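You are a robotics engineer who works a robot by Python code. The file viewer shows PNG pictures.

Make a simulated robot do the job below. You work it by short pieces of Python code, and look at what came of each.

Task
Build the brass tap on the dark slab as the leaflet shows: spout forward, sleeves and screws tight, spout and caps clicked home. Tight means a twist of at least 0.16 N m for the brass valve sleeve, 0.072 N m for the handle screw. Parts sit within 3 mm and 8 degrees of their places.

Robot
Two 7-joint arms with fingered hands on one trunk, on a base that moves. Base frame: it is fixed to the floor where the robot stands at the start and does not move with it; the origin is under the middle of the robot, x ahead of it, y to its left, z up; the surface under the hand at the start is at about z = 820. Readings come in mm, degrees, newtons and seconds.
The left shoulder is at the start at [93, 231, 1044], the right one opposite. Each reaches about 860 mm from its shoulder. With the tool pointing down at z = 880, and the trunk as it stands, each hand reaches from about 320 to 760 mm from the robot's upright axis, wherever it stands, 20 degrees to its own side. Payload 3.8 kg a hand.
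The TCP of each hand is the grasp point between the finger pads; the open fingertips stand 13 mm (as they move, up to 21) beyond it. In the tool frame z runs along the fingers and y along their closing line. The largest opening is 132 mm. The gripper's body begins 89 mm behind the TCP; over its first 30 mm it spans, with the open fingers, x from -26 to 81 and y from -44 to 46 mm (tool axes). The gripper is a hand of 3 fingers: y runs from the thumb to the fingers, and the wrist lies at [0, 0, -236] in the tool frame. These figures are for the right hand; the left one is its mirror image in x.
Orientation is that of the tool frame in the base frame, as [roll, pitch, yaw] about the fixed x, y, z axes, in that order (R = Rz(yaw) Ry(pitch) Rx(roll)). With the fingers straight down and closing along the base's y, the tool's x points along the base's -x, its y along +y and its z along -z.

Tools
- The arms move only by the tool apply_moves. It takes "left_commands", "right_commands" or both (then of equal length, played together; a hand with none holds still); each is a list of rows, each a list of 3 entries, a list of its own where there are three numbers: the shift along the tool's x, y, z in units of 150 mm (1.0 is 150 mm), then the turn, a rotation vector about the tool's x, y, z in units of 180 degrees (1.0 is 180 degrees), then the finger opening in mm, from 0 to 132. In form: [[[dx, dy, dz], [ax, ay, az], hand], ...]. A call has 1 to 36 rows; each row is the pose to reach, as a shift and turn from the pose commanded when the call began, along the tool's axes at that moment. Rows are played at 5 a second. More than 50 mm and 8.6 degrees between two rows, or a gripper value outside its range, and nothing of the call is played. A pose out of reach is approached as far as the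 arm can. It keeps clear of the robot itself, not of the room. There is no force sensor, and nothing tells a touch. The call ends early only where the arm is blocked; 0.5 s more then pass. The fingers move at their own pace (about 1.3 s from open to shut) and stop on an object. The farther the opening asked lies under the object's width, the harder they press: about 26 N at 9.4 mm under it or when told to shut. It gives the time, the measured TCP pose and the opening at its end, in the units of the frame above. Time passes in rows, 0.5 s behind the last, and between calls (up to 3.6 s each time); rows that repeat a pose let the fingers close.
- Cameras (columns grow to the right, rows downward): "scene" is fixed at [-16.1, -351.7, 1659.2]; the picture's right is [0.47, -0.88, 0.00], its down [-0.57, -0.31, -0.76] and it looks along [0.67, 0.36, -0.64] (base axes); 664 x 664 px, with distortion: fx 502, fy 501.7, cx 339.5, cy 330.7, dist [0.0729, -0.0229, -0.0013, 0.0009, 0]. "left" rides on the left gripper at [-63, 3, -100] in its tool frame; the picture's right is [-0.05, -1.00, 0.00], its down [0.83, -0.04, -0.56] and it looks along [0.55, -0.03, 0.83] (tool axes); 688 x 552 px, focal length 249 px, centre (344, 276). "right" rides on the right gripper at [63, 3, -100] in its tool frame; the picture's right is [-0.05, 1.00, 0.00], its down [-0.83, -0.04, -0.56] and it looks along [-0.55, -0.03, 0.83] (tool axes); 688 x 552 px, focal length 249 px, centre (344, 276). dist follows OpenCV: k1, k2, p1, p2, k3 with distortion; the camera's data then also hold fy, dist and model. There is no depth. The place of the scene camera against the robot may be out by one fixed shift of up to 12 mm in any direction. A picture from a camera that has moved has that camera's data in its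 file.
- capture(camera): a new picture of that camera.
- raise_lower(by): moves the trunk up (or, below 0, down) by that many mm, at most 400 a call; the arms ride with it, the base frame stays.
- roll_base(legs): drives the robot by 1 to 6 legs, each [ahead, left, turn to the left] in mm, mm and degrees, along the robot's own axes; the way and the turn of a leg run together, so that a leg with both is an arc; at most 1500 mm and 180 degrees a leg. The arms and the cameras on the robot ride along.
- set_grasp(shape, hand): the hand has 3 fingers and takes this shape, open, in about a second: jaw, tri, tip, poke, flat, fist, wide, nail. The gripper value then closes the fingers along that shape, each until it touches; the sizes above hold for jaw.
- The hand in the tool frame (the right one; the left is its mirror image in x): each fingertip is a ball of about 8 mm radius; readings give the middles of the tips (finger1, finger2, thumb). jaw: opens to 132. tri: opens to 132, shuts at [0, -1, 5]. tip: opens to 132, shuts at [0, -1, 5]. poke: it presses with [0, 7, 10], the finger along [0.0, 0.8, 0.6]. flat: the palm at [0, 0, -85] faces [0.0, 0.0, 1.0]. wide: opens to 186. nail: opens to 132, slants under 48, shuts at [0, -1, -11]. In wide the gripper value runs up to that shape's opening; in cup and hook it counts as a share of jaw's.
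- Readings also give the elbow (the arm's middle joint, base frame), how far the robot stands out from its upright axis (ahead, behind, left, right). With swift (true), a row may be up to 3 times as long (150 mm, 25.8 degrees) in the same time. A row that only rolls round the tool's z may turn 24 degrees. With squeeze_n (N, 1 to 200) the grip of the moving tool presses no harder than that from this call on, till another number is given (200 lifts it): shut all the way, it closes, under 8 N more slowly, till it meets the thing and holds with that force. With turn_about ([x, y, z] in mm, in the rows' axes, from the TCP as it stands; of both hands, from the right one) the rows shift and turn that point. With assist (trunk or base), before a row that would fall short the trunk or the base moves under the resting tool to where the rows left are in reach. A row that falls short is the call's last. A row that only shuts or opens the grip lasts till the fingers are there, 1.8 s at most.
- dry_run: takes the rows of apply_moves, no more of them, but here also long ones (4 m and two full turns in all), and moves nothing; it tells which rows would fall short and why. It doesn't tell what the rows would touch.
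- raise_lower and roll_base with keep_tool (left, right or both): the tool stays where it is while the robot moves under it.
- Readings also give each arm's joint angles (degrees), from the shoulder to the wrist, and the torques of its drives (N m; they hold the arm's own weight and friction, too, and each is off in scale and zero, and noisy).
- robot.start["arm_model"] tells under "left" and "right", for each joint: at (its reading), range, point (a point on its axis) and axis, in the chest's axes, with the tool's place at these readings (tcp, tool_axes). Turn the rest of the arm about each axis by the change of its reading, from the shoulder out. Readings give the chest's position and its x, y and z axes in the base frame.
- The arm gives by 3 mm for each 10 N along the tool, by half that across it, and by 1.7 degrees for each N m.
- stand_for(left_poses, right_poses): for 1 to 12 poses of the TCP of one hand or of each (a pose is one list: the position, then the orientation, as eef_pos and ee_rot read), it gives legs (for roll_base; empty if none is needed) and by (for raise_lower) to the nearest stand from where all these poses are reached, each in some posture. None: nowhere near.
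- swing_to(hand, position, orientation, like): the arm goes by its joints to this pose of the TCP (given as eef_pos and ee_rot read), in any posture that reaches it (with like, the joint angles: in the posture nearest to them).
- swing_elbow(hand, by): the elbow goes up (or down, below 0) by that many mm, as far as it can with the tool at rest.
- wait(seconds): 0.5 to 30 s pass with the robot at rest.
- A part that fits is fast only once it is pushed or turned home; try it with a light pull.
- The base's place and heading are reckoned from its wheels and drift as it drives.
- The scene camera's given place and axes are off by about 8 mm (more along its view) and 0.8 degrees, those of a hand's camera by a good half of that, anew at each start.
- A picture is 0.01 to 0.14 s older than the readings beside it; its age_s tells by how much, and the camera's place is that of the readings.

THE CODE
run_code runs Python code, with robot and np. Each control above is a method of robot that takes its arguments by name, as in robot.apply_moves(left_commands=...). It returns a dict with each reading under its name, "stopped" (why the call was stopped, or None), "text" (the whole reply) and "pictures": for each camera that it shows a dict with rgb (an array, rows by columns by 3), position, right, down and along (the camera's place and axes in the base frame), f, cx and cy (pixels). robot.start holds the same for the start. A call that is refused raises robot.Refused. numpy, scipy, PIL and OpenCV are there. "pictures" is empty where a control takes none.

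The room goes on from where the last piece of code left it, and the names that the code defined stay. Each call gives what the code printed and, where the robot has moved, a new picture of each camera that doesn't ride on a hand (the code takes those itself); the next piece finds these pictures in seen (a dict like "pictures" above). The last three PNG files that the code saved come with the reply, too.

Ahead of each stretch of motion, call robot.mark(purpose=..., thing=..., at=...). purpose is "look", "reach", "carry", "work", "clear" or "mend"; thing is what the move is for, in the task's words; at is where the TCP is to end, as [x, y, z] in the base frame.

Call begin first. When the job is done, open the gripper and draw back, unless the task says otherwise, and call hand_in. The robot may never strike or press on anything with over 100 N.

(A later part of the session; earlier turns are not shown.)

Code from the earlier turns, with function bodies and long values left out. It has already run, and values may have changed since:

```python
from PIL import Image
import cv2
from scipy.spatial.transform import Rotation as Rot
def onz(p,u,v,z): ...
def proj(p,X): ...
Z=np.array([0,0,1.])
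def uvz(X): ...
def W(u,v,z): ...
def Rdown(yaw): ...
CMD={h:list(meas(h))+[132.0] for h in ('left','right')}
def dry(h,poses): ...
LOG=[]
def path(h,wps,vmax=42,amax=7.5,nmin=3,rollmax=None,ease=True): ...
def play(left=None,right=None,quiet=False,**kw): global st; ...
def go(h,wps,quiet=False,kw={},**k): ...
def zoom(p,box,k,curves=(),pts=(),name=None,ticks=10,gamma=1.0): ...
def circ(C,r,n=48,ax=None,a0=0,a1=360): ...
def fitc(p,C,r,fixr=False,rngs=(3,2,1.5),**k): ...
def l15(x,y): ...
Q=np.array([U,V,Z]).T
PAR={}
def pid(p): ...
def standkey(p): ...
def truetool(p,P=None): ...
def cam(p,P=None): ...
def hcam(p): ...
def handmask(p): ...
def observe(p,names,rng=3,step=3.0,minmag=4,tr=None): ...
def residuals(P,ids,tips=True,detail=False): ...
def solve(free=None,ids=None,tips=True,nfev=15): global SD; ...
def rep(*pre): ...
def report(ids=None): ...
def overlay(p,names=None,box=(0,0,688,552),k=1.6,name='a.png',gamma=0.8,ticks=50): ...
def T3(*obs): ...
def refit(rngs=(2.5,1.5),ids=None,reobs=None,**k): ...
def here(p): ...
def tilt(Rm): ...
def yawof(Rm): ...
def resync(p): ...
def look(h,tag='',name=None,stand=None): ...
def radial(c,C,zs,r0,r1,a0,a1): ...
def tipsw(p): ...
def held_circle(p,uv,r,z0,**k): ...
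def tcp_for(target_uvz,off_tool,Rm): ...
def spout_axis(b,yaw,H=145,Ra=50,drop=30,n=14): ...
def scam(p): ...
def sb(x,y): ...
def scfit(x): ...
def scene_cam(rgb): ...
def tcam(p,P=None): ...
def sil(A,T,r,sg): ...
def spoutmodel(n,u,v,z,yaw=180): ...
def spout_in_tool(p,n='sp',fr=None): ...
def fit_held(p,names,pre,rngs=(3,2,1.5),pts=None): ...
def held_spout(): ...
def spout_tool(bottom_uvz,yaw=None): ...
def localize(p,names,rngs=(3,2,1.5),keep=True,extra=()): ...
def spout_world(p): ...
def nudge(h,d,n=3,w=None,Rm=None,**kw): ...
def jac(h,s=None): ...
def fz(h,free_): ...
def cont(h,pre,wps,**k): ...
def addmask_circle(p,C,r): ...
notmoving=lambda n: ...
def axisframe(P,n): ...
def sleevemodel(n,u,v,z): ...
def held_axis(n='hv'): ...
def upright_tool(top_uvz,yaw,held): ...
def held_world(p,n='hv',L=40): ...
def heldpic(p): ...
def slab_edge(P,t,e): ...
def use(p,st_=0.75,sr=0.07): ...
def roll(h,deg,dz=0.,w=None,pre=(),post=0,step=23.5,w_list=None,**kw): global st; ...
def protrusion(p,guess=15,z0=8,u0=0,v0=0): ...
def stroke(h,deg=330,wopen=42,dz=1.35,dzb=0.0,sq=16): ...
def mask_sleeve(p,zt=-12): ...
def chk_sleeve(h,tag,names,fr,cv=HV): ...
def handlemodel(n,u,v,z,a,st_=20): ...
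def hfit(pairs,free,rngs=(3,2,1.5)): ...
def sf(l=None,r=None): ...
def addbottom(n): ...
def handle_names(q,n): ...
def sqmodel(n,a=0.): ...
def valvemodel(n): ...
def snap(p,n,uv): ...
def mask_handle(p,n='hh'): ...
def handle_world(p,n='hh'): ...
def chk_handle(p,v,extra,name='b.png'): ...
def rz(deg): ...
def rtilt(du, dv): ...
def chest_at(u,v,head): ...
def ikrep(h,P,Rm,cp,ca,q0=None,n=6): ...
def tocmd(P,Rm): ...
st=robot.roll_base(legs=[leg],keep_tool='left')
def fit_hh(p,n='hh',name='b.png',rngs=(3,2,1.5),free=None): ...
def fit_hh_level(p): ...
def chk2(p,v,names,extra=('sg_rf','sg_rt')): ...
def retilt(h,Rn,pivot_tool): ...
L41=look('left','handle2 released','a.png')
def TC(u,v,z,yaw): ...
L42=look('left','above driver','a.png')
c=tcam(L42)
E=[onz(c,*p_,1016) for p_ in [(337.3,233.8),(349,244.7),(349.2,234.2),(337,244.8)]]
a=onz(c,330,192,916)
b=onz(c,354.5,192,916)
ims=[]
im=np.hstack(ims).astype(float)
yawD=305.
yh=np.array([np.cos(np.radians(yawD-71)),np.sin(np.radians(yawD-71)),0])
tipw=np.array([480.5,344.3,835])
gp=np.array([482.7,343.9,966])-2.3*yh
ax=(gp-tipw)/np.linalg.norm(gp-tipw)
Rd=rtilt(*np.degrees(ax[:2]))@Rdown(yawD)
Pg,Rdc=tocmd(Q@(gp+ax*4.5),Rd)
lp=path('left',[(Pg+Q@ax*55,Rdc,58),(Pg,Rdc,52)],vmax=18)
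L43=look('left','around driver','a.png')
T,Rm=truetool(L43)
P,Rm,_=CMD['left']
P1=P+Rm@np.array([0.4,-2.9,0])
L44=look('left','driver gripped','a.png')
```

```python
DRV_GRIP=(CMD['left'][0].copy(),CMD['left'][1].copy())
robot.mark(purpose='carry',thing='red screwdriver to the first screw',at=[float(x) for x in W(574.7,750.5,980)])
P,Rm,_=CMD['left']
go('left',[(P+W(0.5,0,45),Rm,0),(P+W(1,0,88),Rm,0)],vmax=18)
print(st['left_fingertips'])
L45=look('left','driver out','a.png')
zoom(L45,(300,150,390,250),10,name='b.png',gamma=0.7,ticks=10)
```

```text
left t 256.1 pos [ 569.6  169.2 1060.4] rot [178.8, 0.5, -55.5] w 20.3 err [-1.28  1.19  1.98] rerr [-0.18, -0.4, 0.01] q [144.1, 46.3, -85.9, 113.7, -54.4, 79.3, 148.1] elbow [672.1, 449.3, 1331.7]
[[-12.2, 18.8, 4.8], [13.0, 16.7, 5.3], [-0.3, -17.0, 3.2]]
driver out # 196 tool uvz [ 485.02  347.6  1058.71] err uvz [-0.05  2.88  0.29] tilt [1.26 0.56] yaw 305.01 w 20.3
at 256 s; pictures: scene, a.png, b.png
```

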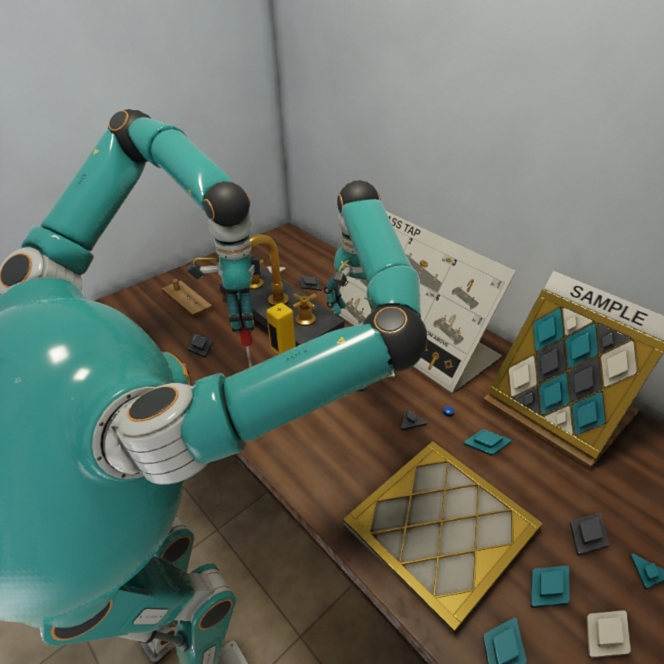

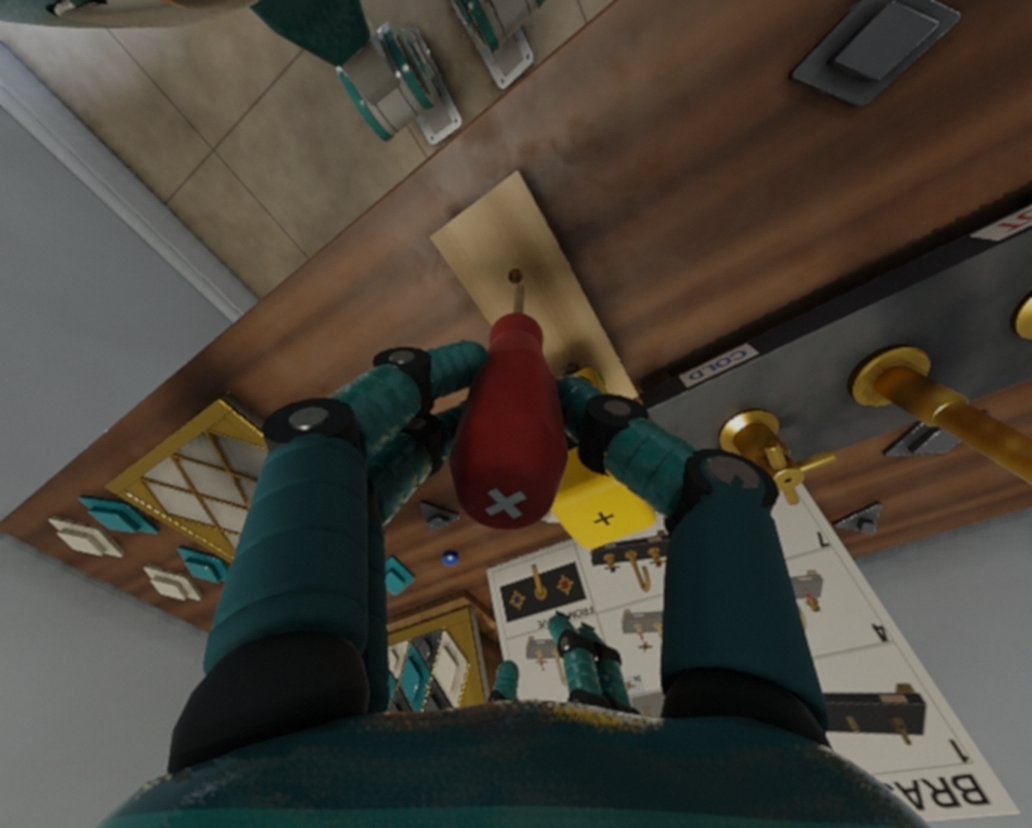

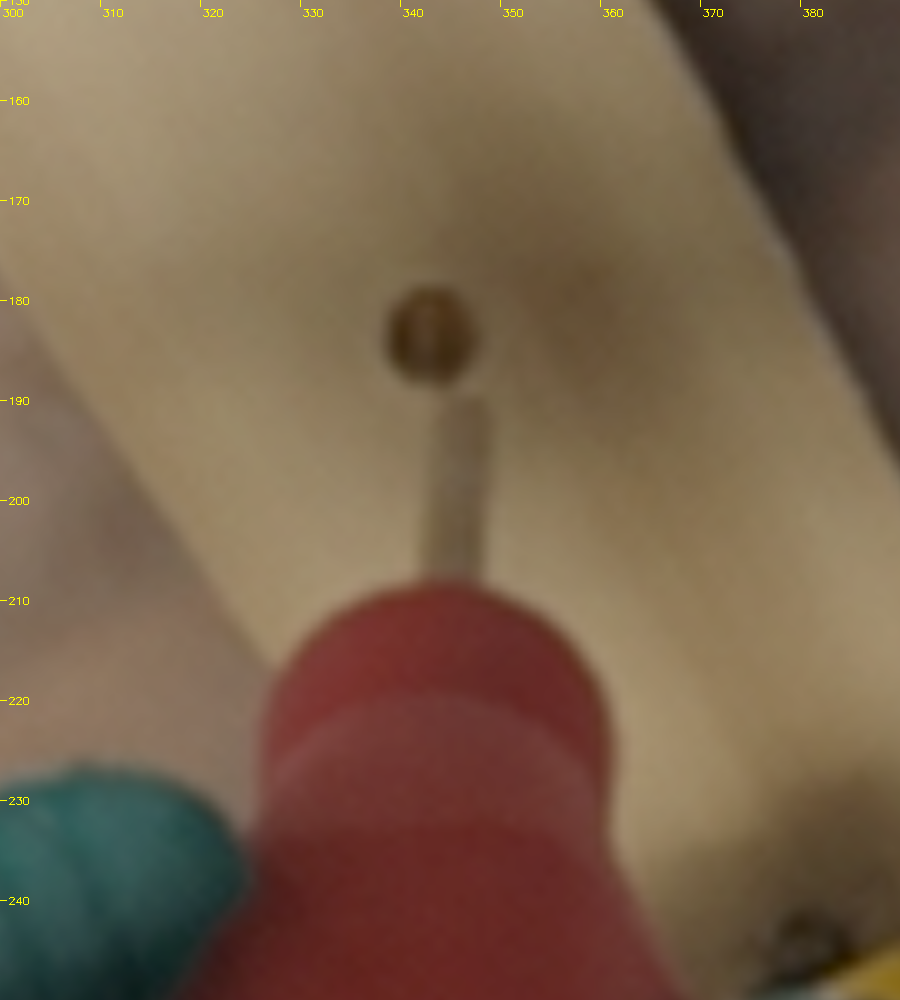

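```python
hc=hcam(L45)
print('top',onz(hc,*l15(505,503),-45.5),'knob',onz(hc,343.5,225,54))
for L in (125,130,135,140): print(L,onz(hc,346.5,189.8,L))
print('axis px',proj(hc,[[0,0,z] for z in (54,100,130,135)]))
localize(L45,['block.F','block.L','block.R','slab.F','cold.sf','edge.0'],keep=False)
HOLE=onz(tcam(L45),343.0,183.4,PAR['block_z']);print('hole',HOLE,fitc(tcam(L45),HOLE,5))
s=robot.capture(camera='scene');sc=scene_cam(s['pictures']['scene']['rgb'])
T,Rm=truetool(L45)
pts=proj(sc,[Q.T@(T+Rm@np.array([0,0,z])) for z in range(0,151,10)])
zoom(sc,(220,300,280,385),12,[pts],name='a.png',gamma=0.8)
```

```text
top [ -0.55   3.4  -45.5 ] knob [-0.86  0.95 54.  ]
125 [ -5.79  -1.52 125.  ]
130 [ -4.48  -1.65 130.  ]
135 [ -3.17  -1.78 135.  ]
140 [ -1.86  -1.91 140.  ]
axis px [[344.81 226.25]
 [344.57 204.79]
 [344.45 194.58]
 [344.43 193.09]]
loc (44.0, 169, 0) [ 0.11 -1.36  0.66 -0.06 -0.16  0.01] block.F:0.15/0.15(22) block.L:-0.23/0.23(50) block.R:0.17/0.17(19) slab.F:0.00/0.07(37) cold.sf:0.48/0.48(14) edge.0:-0.14/0.17(27)
hole [481.   343.85 889.97] (array([481.28, 343.72, 889.97]), 4.94, 0.1, 48)
at 256 s; pictures: a.png
```

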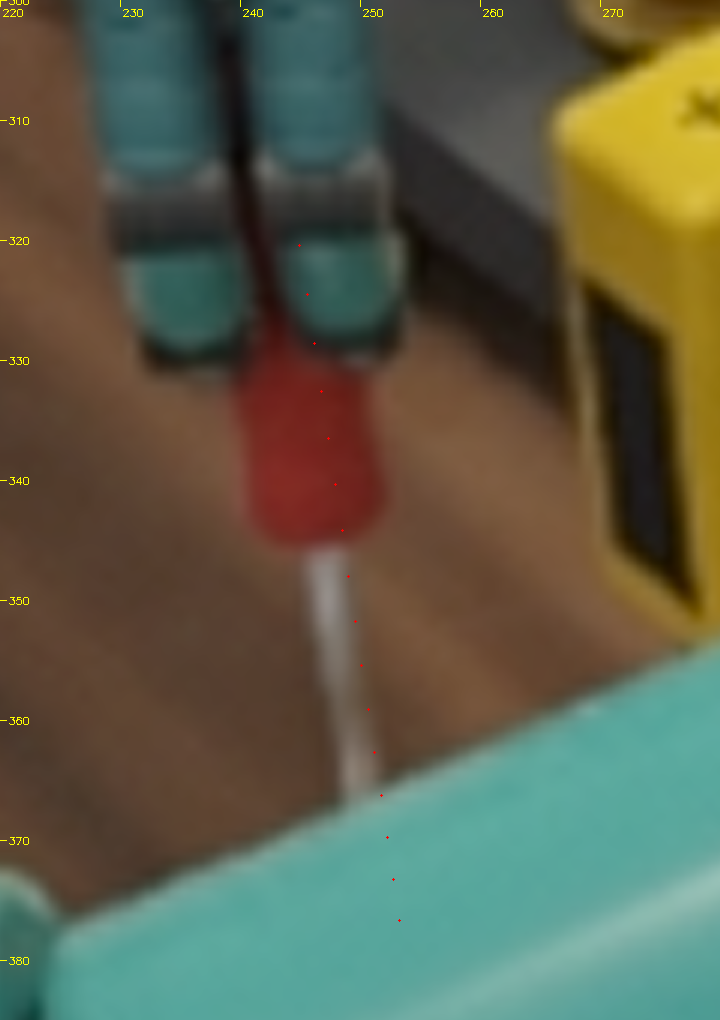

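```python
zoom(L45,(315,315,360,355),16,name='c.png',gamma=0.7)
E=[onz(hc,*p_,-45.5) for p_ in [(328.2,326.7),(345.2,343.6),(349.2,330),(324,341)]]
def ang_tool(d): return np.degrees(np.arctan2(d[1],-d[0]))%90   # in the held frame
print(ang_tool(E[0]-E[1]),ang_tool(E[2]-E[3]))
TIP=np.array([-1.0,-1.5,137.]);DAX=np.array([-0.55,3.4,-45.5])-TIP;DAX/=np.linalg.norm(DAX)
def drv_pose(tip_uvz,yaw,upright=1.0):
    R0_=Rdown(yaw);zt=np.array([0,0,-1.]);ref=upright*DAX+(1-upright)*(-TIP/np.linalg.norm(TIP));ref/=np.linalg.norm(ref)
    a=R0_@ref;Rt=Rot.from_rotvec(np.cross(a,Z)).as_matrix()@R0_
    return tocmd(Q@np.array(tip_uvz,float)-Rt@TIP,Rt)
Ps,Rs=drv_pose([PAR['sc1_u'],PAR['sc1_v'],845+16],303)
lp=path('left',[(*drv_pose([483,430,925],304),0),(*drv_pose([492,570,915],303),0),(*drv_pose([555,722,885],303),0),(Ps,Rs,0)],vmax=36)
print(len(lp),dry('left',lp).split('\n')[0])
play(left=lp)
free_l=np.array(st['left_joint torques'])
L46=look('left','driver over sc1','a.png')
zoom(L46,(305,150,385,230),12,name='b.png',gamma=0.7,ticks=10)
```

```text
37.64306507594011 34.8664963646716
13 every row is in reach
left t 259.1 pos [793.3 518.6 999.3] rot [178.4, -0.4, -57.4] w 20.2 err [ 3.31 -0.27  1.31] rerr [-0.25, -0.09, 0.1] q [121.1, 104.1, -91.7, 112.0, -70.8, 89.3, 85.1] elbow [593.8, 739.3, 1228.3]
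driver over sc1 # 197 tool uvz [580.04 751.98 998.17] err uvz [2.01 4.19 0.17] tilt [0.73 1.55] yaw 303.15 w 20.2
at 259 s; pictures: scene, c.png, a.png, b.png
```

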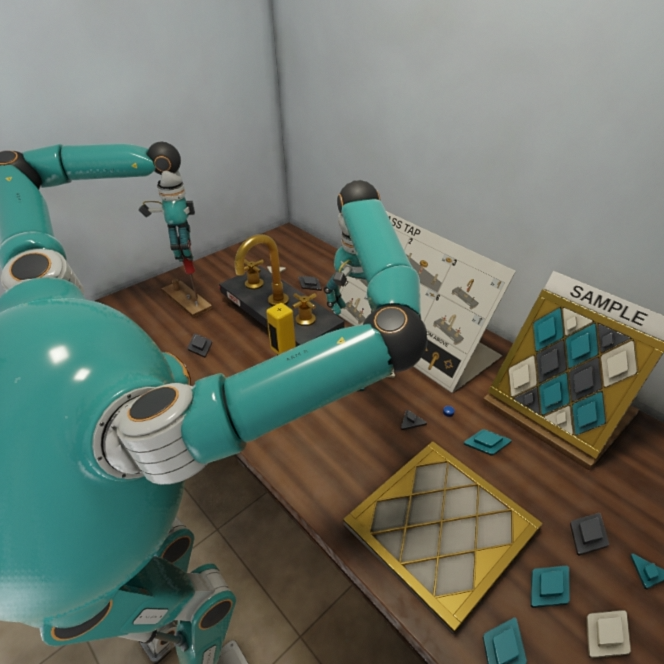

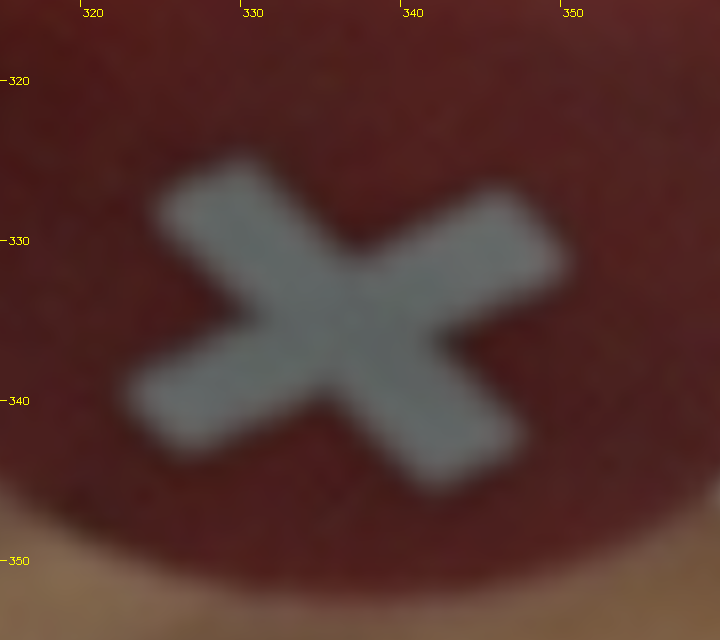

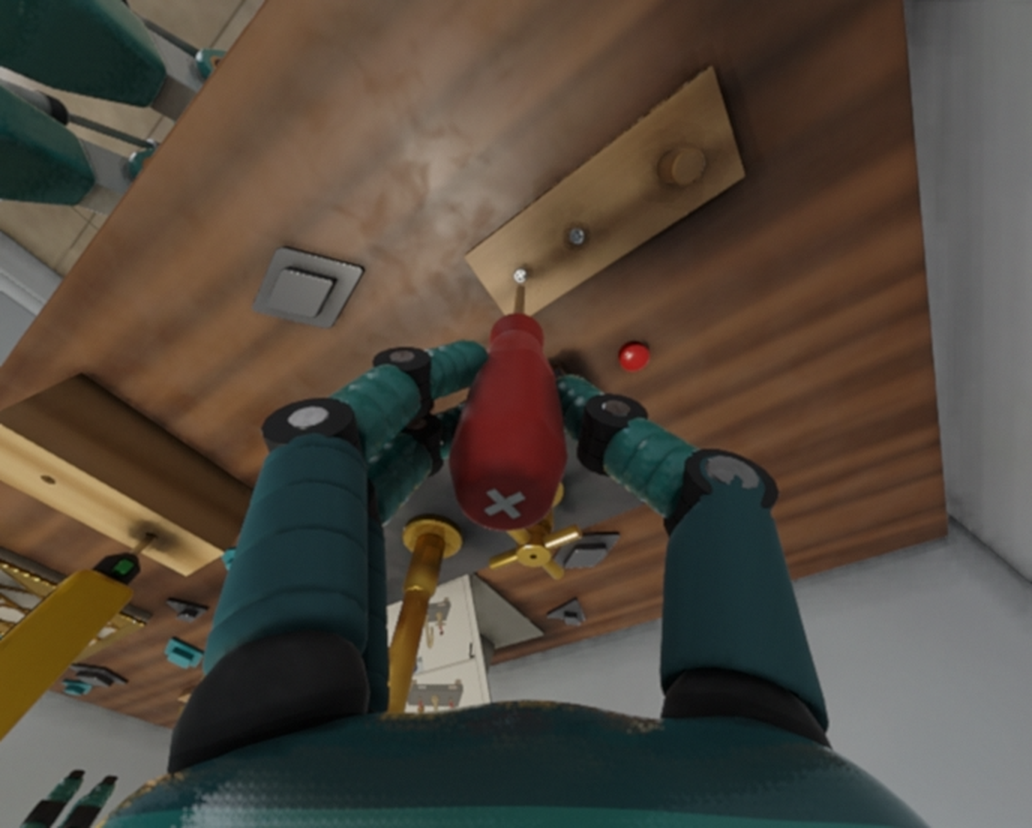

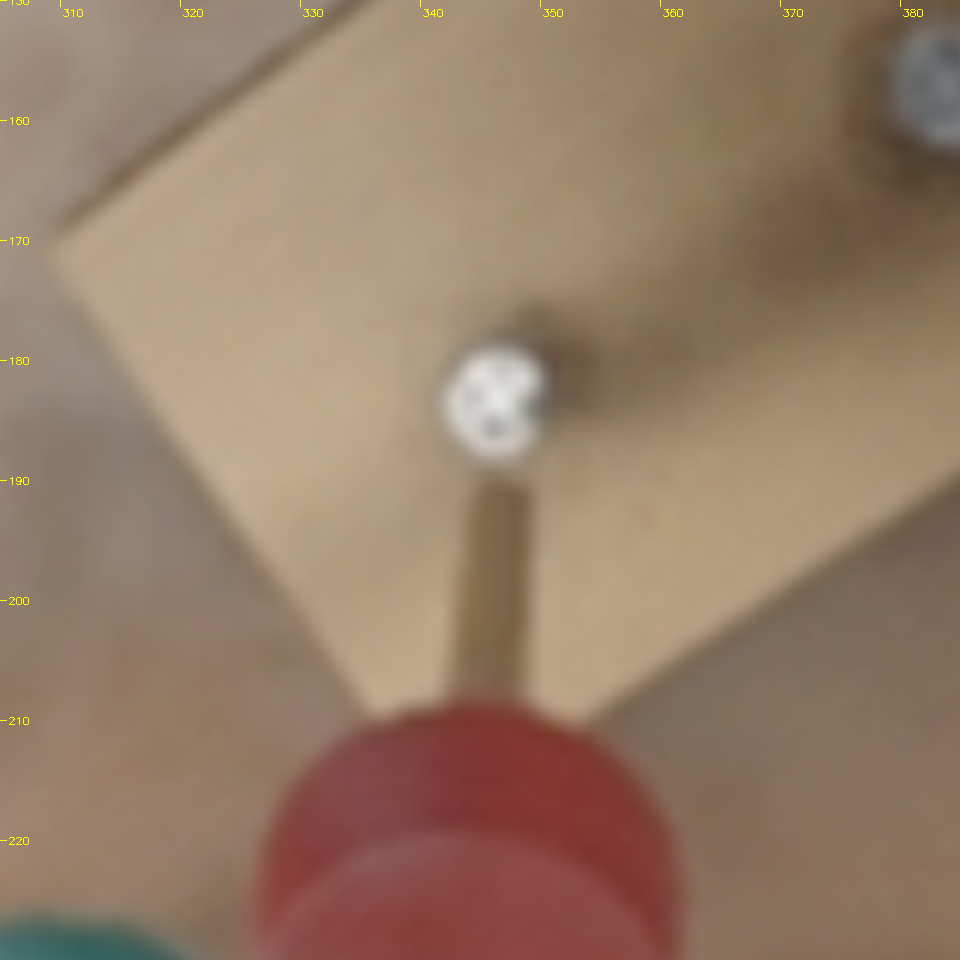

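```python
localize(L46,['plate.F','plate.B','plate.R','plate.L','block.L','edge.0'],keep=False)
acc=[]
for k in range(6): acc.append(np.asarray(robot.capture(camera='scene')['pictures']['scene']['rgb']).astype(np.float32))
sc=scene_cam(np.mean(acc,0))
T,Rm=truetool(L46)
pts=proj(sc,[Q.T@(T+Rm@(TIP+DAX*d)) for d in range(0,100,10)])
sp=proj(sc,[[PAR[n+'_u'],PAR[n+'_v'],z] for n in ('sc1','sc2') for z in (845,833)])
print(pts[0],sp)
zoom(sc,(175,255,215,315),18,[pts,sp],name='a.png',gamma=0.8)
zoom(sc,(175,255,215,315),18,name='b.png',gamma=0.8)
print('screw',onz(tcam(L46),346.2,183.8,845),onz(tcam(L46),384.2,157.3,845),'tip',Q.T@(T+Rm@TIP))
```

```text
loc (30.8, 207, 0) [-1.46 -1.07  0.09 -0.06 -0.03  0.08] plate.F:0.19/0.28(58) plate.B:-0.01/0.09(53) plate.R:-0.07/0.07(16) plate.L:0.04/0.05(23) block.L:-0.03/0.06(34) edge.0:-0.06/0.17(23)
[196.32 296.99] [[196.16 301.91]
 [197.   305.42]
 [188.01 295.32]
 [188.88 298.81]]
screw [574.83 750.1  845.  ] [575.02 793.53 845.  ] tip [577.54 748.48 861.26]
at 259 s; pictures: a.png, b.png
```

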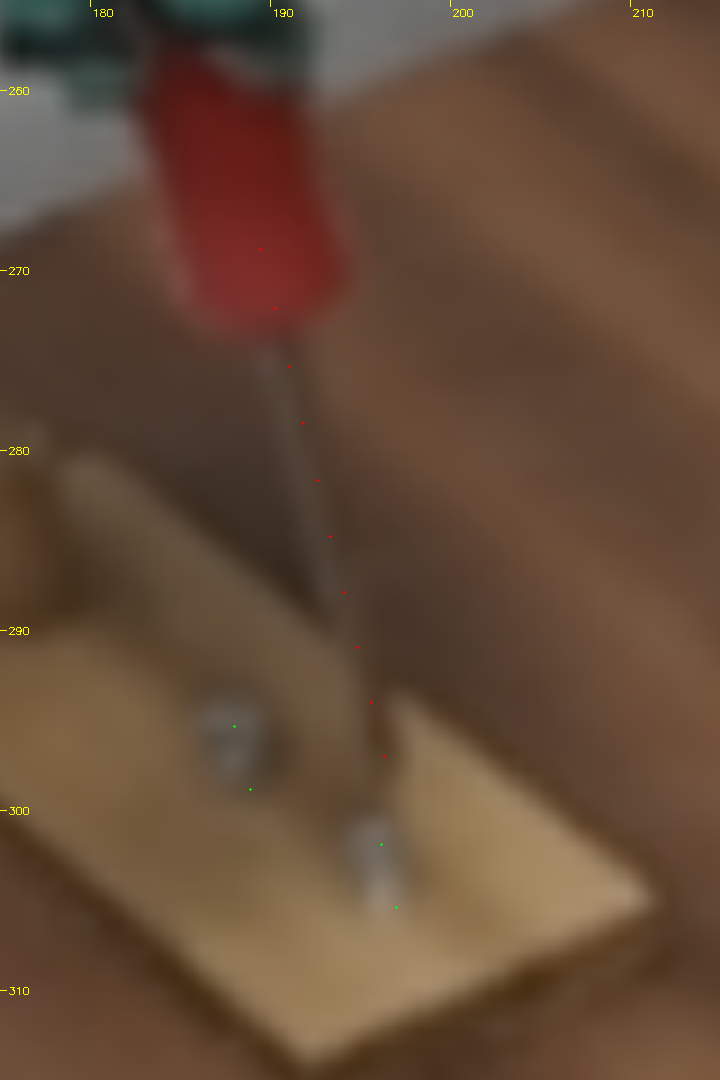

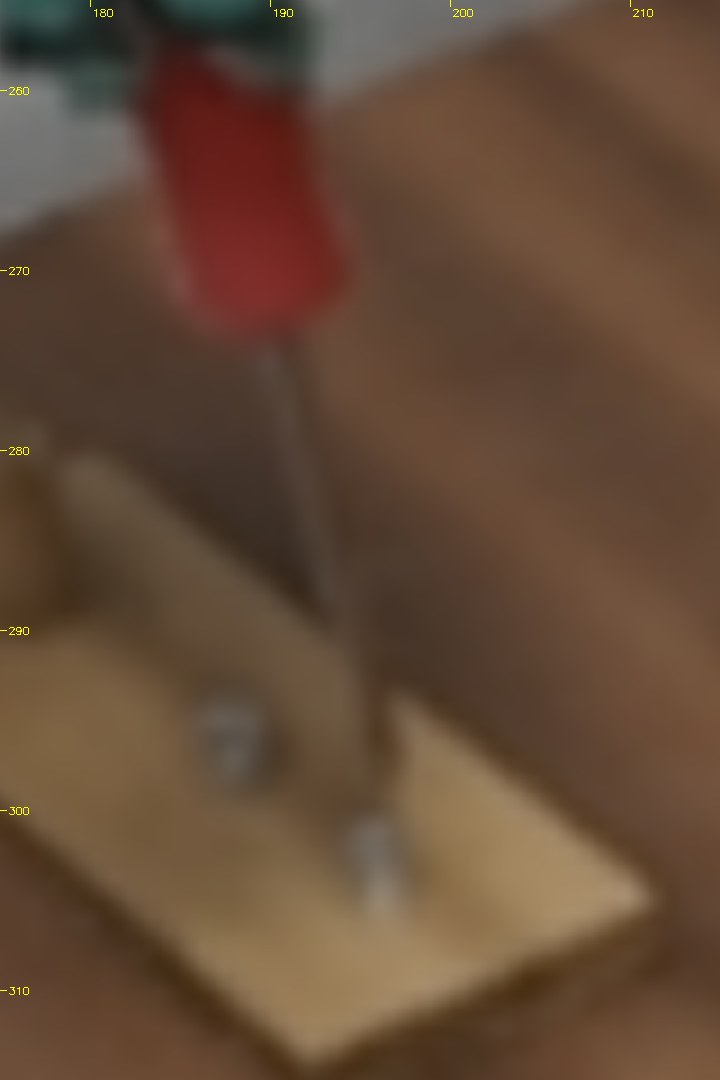

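```python
def settip(px,L,top=(336.5,335.3),p=None):
    global TIP,DAX
    TIP=onz(hc,*px,L);DAX=onz(hc,*top,-45.5)-TIP;DAX/=np.linalg.norm(DAX)
settip((346.8,191.0),140);print(TIP)
def tip_world(p):
    T,Rm=truetool(p);return Q.T@(T+Rm@TIP),np.degrees((Q.T@Rm@DAX)[:2])
SC1=np.array([574.8,750.2,845.]);SC2=np.array([575.0,793.5,845.])
t,tl=tip_world(L46);print(t,tl)
d=SC1+[0,0,4.5]-t;print(d)
nudge('left',d,n=4)
L47=look('left','driver at sc1')
localize(L47,['plate.F','plate.B','plate.R','plate.L','block.L','edge.0'],keep=False)
print(tip_world(L47),tip_world(L47)[0]-SC1,'fz',fz('left',free_l))
zoom(L47,(325,165,370,215),20,[proj(tcam(L47),circ(SC1,4.2,24))],pts=[(346.8,191.0)],name='b.png',gamma=0.7,ticks=10)
```

```text
[ -0.74  -2.27 140.  ]
[578.18 748.85 858.24] [-0.33  0.16]
[-3.38  1.35 -8.74]
left t 260.3 pos [788.3 519.4 989.9] rot [178.5, -0.4, -57.4] w 20.2 err [ 1.06 -1.85  0.65] rerr [-0.2, -0.17, 0.1] q [120.1, 105.1, -91.9, 113.9, -71.5, 88.0, 85.6] elbow [589.1, 744.7, 1225.1]
driver at sc1 # 198 tool uvz [572.37 752.47 988.62] err uvz [-2.27  3.33 -0.63] tilt [0.53 1.37] yaw 303.06 w 20.2
loc (40.7, 205, 0) [-0.24 -2.2   1.01 -0.16 -0.02  0.18] plate.F:0.12/0.20(60) plate.B:0.03/0.07(54) plate.R:-0.10/0.13(14) plate.L:0.03/0.04(23) block.L:-0.08/0.08(32) edge.0:-0.10/0.12(22)
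(array([572.56, 748.88, 849.61]), array([-0.55,  0.08])) [-2.24 -1.32  4.61] fz -1.5425558206099823
at 260 s; pictures: scene, b.png
```

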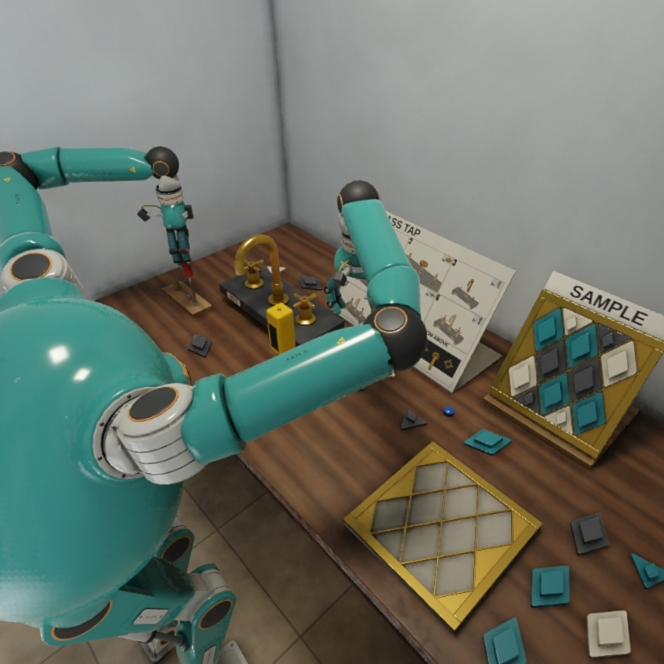

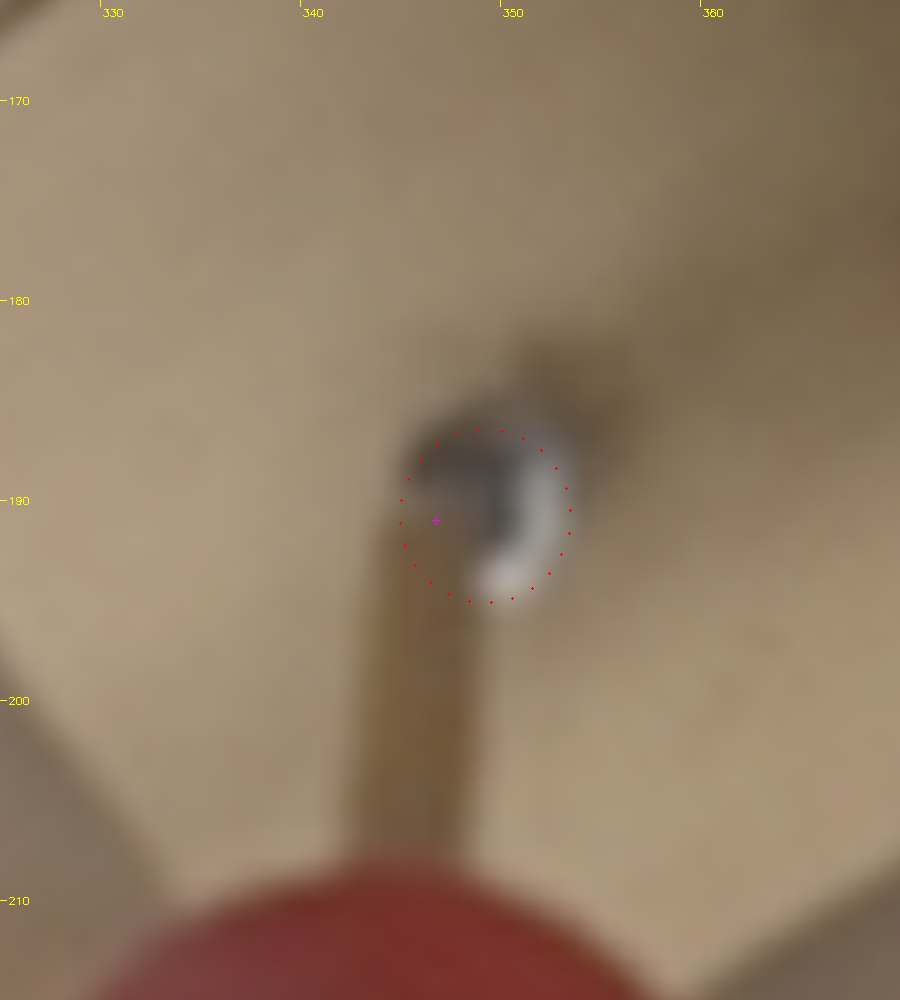

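```python
nudge('left',(2.0,1.2,-1.5),n=5)
L48=look('left','driver at sc1 b')
PLN=['plate.F','plate.B','plate.R','plate.L','block.L','edge.0']
localize(L48,PLN,keep=False)
print(tip_world(L48),tip_world(L48)[0]-SC1,'fz',fz('left',free_l))
zoom(L48,(325,165,370,215),20,[proj(tcam(L48),circ(SC1,4.2,24))],pts=[(346.8,191.0)],name='b.png',gamma=0.7,ticks=10)
```

```text
left t 261.5 pos [787.6 520.1 990.2] rot [178.4, -0.4, -57.3] w 20.7 err [-1.92 -1.63  2.45] rerr [-0.25, -0.09, 0.2] q [120.0, 105.2, -91.9, 113.7, -71.4, 87.9, 85.3] elbow [587.4, 745.9, 1226.9]
driver at sc1 b # 199 tool uvz [574.06 753.   989.93] err uvz [-2.59  2.65  2.18] tilt [0.62 1.49] yaw 303.03 w 20.7
loc (38.0, 205, 0) [-1.63 -0.98 -0.68 -0.1  -0.02  0.21] plate.F:0.16/0.21(59) plate.B:0.04/0.06(54) plate.R:-0.05/0.14(14) plate.L:0.04/0.05(23) block.L:-0.07/0.07(33) edge.0:-0.11/0.18(22)
(array([572.28, 749.93, 849.24]), array([-0.45,  0.14])) [-2.52 -0.27  4.24] fz -2.2987581308048455
at 262 s; pictures: scene, b.png
```

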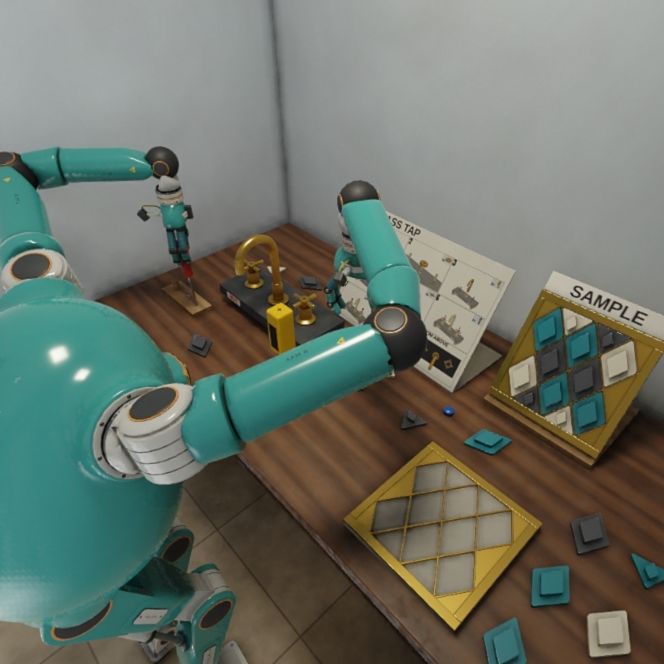

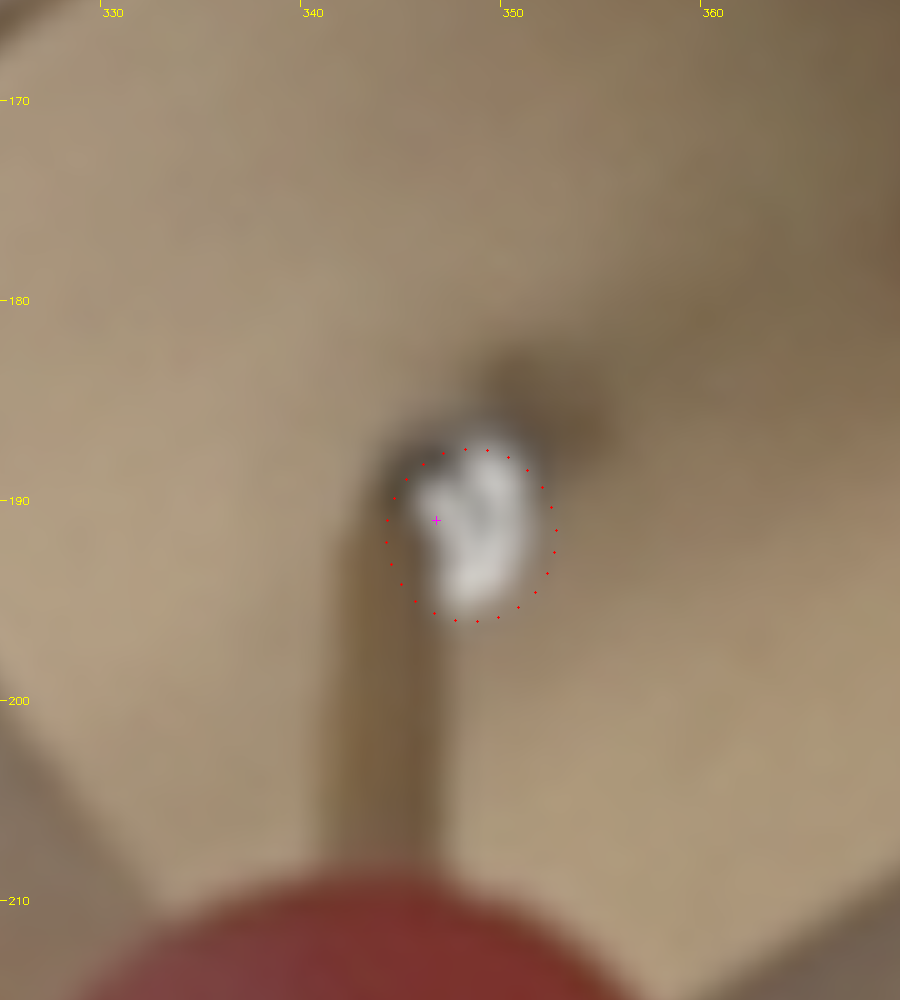

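```python
nudge('left',(0,0,6.0),n=4)
free_l=np.array(st['left_joint torques'])
L49=look('left','driver above sc1 c')
localize(L49,PLN,keep=False)
settip((346.8,191.0),145);print(TIP)
print(tip_world(L49),tip_world(L49)[0]-SC1)
zoom(L49,(325,165,370,215),20,[proj(tcam(L49),circ(SC1,4.2,24))],pts=[(346.8,191.0)],name='b.png',gamma=0.7,ticks=10)
```

```text
left t 262.7 pos [788.8 521.5 993.6] rot [178.6, -0.4, -57.4] w 20.3 err [-0.72 -0.23 -0.15] rerr [-0.14, -0.26, 0.1] q [120.3, 105.1, -91.4, 113.3, -71.2, 88.8, 85.3] elbow [588.9, 744.1, 1228.2]
driver above sc1 c # 200 tool uvz [572.81 753.83 993.05] err uvz [-3.84  3.49 -0.7 ] tilt [0.64 1.41] yaw 303.12 w 20.3
loc (35.4, 208, 0) [ 0.19 -2.21  1.03 -0.13 -0.06  0.11] plate.F:0.19/0.27(60) plate.B:-0.01/0.08(53) plate.R:-0.15/0.15(14) plate.L:0.04/0.06(23) block.L:-0.06/0.07(33) edge.0:-0.13/0.17(25)
[  0.59  -2.41 145.  ]
(array([574.31, 749.54, 849.07]), array([-0.79,  0.33])) [-0.49 -0.66  4.07]
at 263 s; pictures: scene, b.png
```

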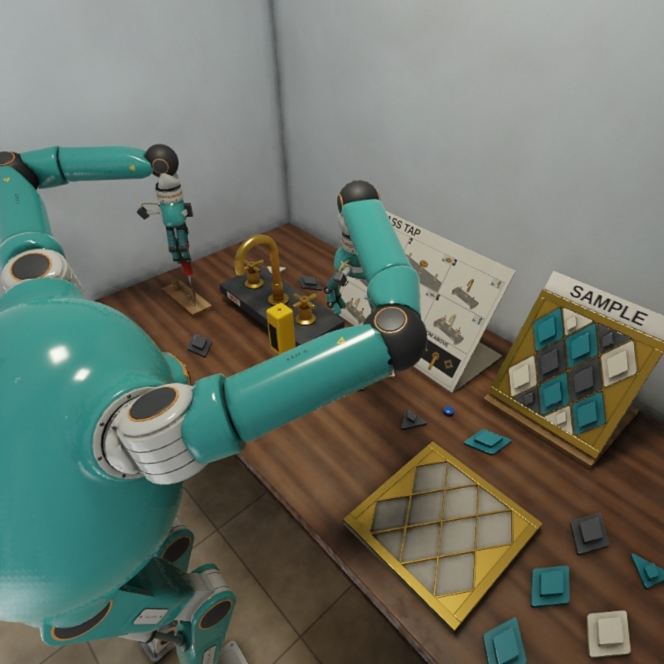

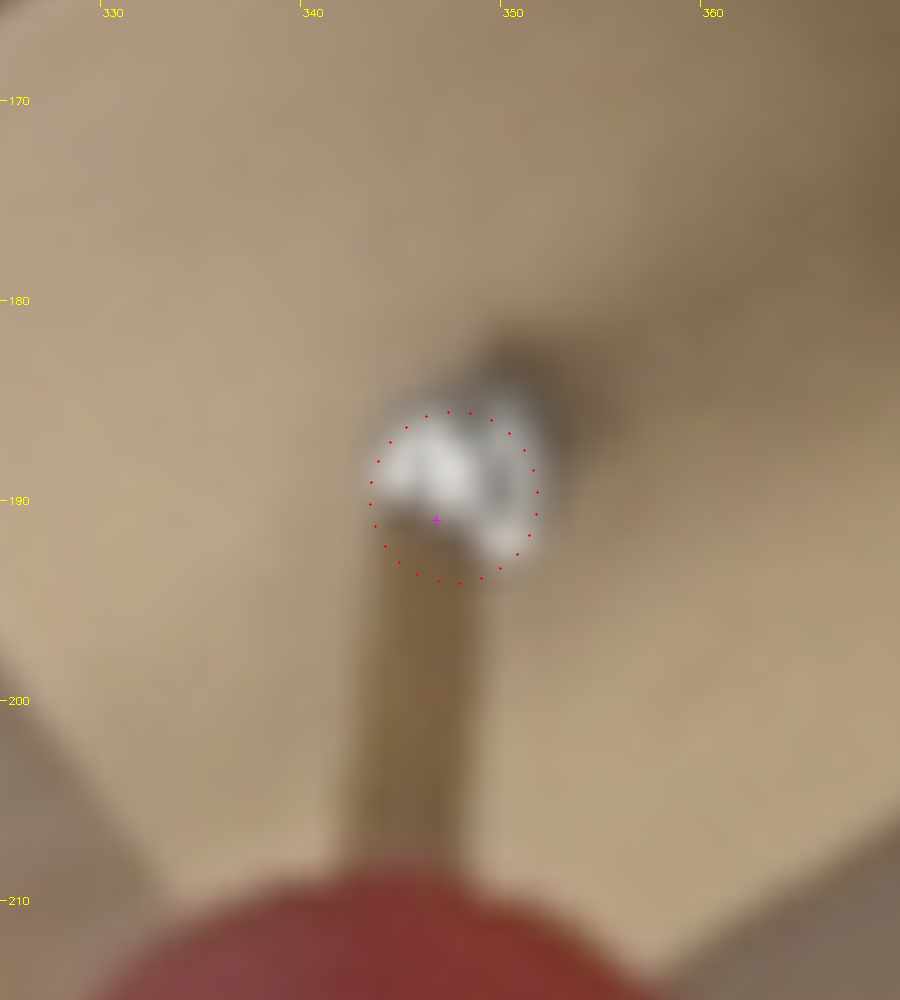

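```python
settip((346.1,191.7),145);print(TIP)
head=onz(hc,347.7,189.2,149);d=head-TIP;print(d)
dw=uvz(CMD['left'][1]@np.array([d[0],d[1],0]));print(dw)
nudge('left',(dw[0],dw[1],-1.0),n=5)
L50=look('left','driver above sc1 d')
localize(L50,PLN,keep=False)
print(tip_world(L50),tip_world(L50)[0]-SC1,fz('left',free_l))
zoom(L50,(325,165,370,215),20,[proj(tcam(L50),circ(SC1,4.2,24))],pts=[(346.1,191.7)],name='b.png',gamma=0.7,ticks=10)
```

```text
[  1.3   -1.76 145.  ]
[-1.46 -1.55  4.  ]
[-0.18  2.12 -0.05]
left t 264.6 pos [788.8 524.1 993.9] rot [178.6, -0.4, -57.4] w 20.1 err [-1.24  0.31  1.15] rerr [-0.14, -0.26, 0.1] q [120.1, 105.4, -91.5, 113.1, -71.3, 88.7, 84.7] elbow [590.6, 745.2, 1224.9]
driver above sc1 d # 201 tool uvz [573.62 756.62 993.51] err uvz [-2.85  4.15  0.76] tilt [0.58 1.42] yaw 303.13 w 20.1
loc (28.7, 204, 1) [-0.55 -1.66 -0.14 -0.11 -0.03  0.1 ] plate.F:0.16/0.24(60) plate.B:-0.00/0.06(51) plate.R:-0.09/0.13(14) plate.L:0.01/0.03(23) block.L:-0.04/0.05(32) edge.0:-0.09/0.20(24)
(array([574.46, 751.65, 848.39]), array([-0.86,  0.61])) [-0.34  1.45  3.39] -1.2632091569788884
at 265 s; pictures: scene, b.png
```

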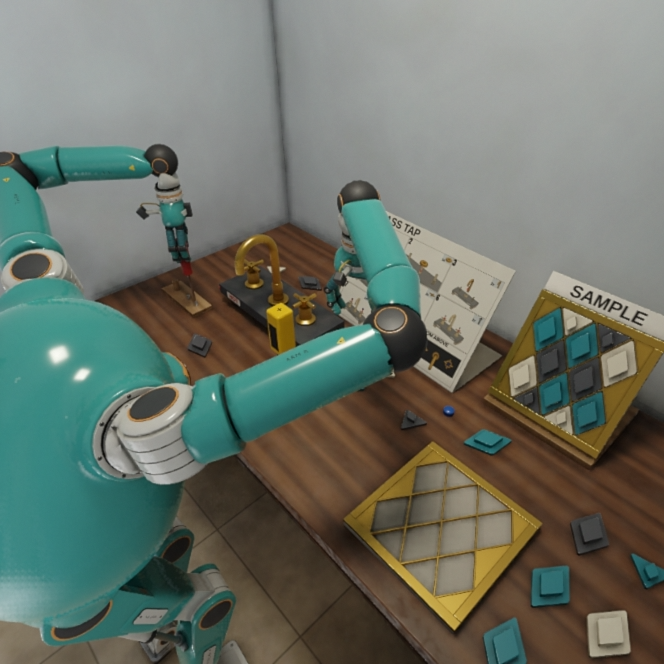

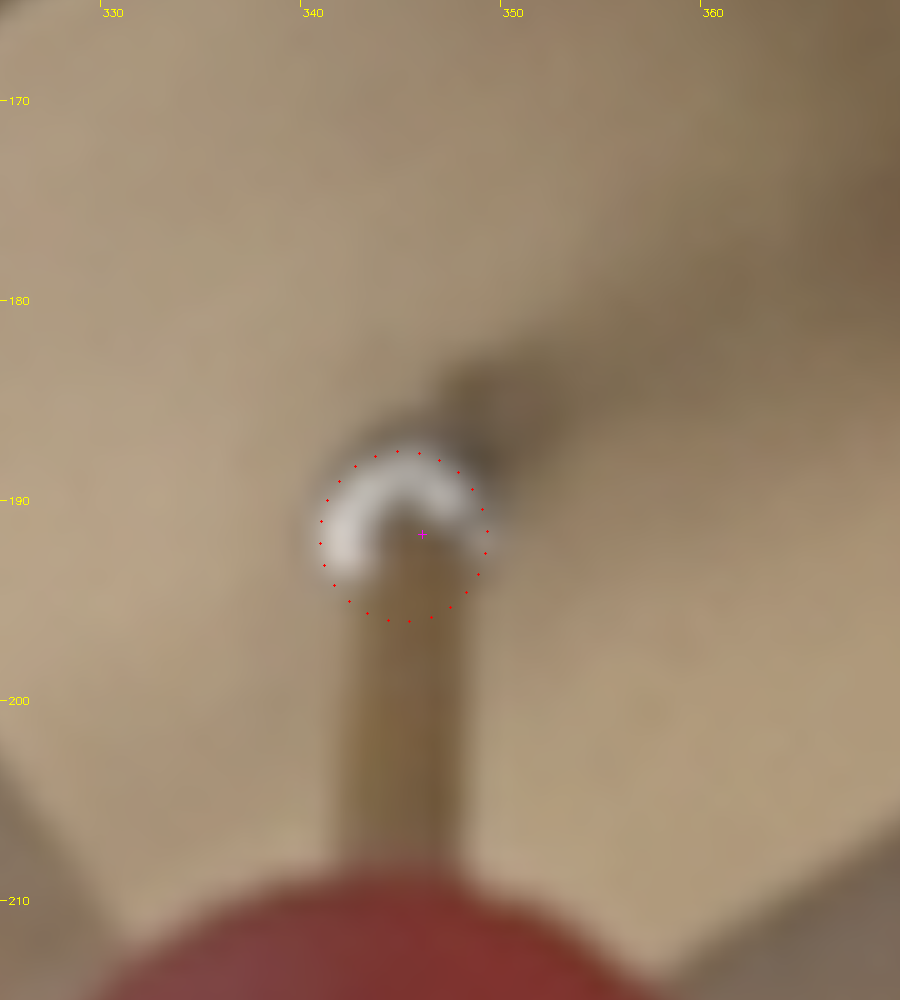

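```python
robot.mark(purpose='reach',thing='first screw, with the screwdriver tip',at=[float(x) for x in CMD['left'][0]+[0,0,-7]])
free_l=np.array(st['left_joint torques'])
nudge('left',(0.2,-0.5,-8.0),n=6)
L51=look('left','driver in sc1')
localize(L51,PLN,keep=False)
print(tip_world(L51),tip_world(L51)[0]-SC1,fz('left',free_l))
zoom(L51,(325,165,370,215),20,[proj(tcam(L51),circ(SC1,4.2,24))],pts=[(346.1,191.7)],name='b.png',gamma=0.7,ticks=10)
```

```text
left t 265.9 pos [790.7 522.9 987.7] rot [178.7, -0.5, -57.4] w 20.1 err [ 0.63 -0.36  2.95] rerr [-0.17, -0.39, 0.1] q [119.3, 105.2, -91.7, 113.4, -71.7, 87.6, 84.9] elbow [591.3, 745.9, 1223.8]
driver in sc1 # 202 tool uvz [574.82 755.85 986.92] err uvz [-1.85  3.88  2.17] tilt [0.44 1.39] yaw 303.15 w 20.1
loc (34.4, 203, 1) [-1.4  -1.8   0.53 -0.12 -0.01  0.07] plate.F:0.21/0.26(60) plate.B:0.03/0.07(53) plate.R:-0.13/0.13(14) plate.L:0.04/0.05(24) block.L:-0.03/0.07(31) edge.0:-0.07/0.14(21)
(array([575.23, 750.47, 842.47]), array([-0.99,  0.61])) [ 0.43  0.27 -2.53] -2.515720872664214
at 266 s; pictures: scene, b.png
```

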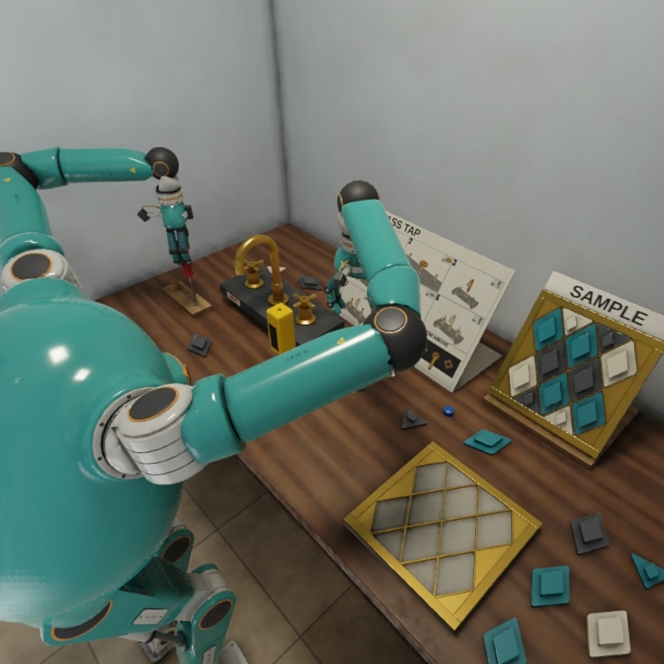

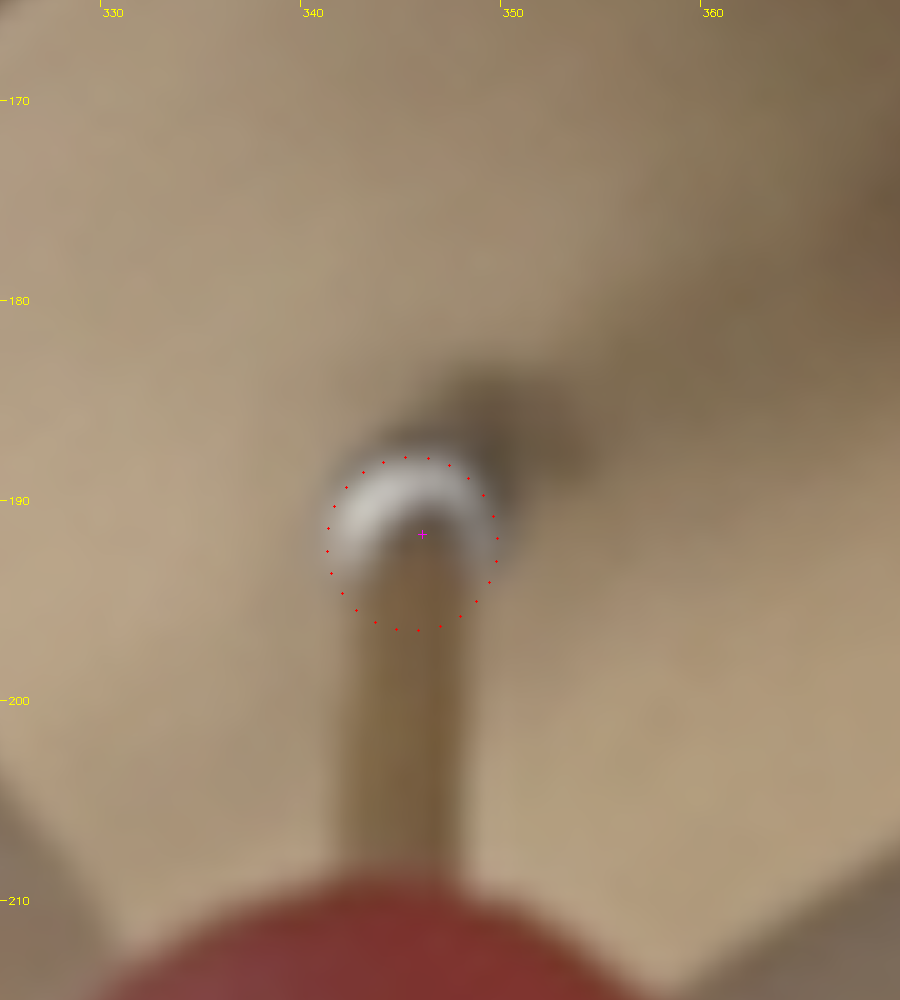

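```python
nudge('left',(0,0,-2.0),n=2,quiet=True);print('fz',fz('left',free_l),st['left_eef_pos'])
L52=look('left','driver pressed sc1');localize(L52,PLN,keep=False);print(tip_world(L52)[0]-SC1)
robot.mark(purpose='carry',thing='first screw, on the screwdriver tip',at=[float(x) for x in W(714.6,667.7,1105)])
nudge('left',(0,0,12.0),n=6)
L53=look('left','driver lifted sc1')
localize(L53,PLN,keep=False)
print(tip_world(L53),tip_world(L53)[0]-SC1,fz('left',free_l))
zoom(L53,(325,165,370,215),20,[proj(tcam(L53),circ(SC1,4.2,24))],pts=[(346.1,191.7)],name='b.png',gamma=0.7,ticks=10)
def scene_avg(n=4): return scene_cam(np.mean([np.asarray(robot.capture(camera='scene')['pictures']['scene']['rgb']).astype(np.float32) for k in range(n)],0))
sc=scene_avg();zoom(sc,(175,265,215,315),18,name='a.png',gamma=0.8)
```

```text
fz -6.860897264965492 [790.8, 522.5, 987.3]
driver pressed sc1 # 203 tool uvz [575.06 755.63 986.52] err uvz [-1.6   3.66  3.77] tilt [0.33 1.4 ] yaw 303.14 w 19.8
loc (33.1, 204, 0) [-1.4  -1.84  0.59 -0.11 -0.01  0.08] plate.F:0.18/0.27(60) plate.B:0.01/0.07(53) plate.R:-0.13/0.13(13) plate.L:0.05/0.07(24) block.L:-0.04/0.07(31) edge.0:-0.02/0.13(23)
[ 0.96  0.02 -2.87]
left t 268.1 pos [790.3 522.1 994.6] rot [178.5, -0.4, -57.5] w 20.1 err [ 0.23 -1.16 -0.15] rerr [-0.2, -0.17, 0.0] q [119.7, 105.2, -90.7, 113.0, -71.1, 88.9, 85.0] elbow [589.7, 744.1, 1225.6]
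driver lifted sc1 # 204 tool uvz [574.37 755.03 994.96] err uvz [-2.3   3.06  0.21] tilt [0.58 1.34] yaw 303.17 w 20.1
loc (28.7, 206, 0) [-0.75 -1.67 -0.03 -0.16 -0.01  0.08] plate.F:0.14/0.21(60) plate.B:0.01/0.08(52) plate.R:-0.06/0.10(14) plate.L:0.01/0.06(23) block.L:-0.07/0.07(33) edge.0:-0.12/0.18(24)
(array([575.01, 750.03, 849.94]), array([-0.85,  0.59])) [ 0.21 -0.17  4.94] 0.5219450545700408
at 268 s; pictures: scene, b.png, a.png
```

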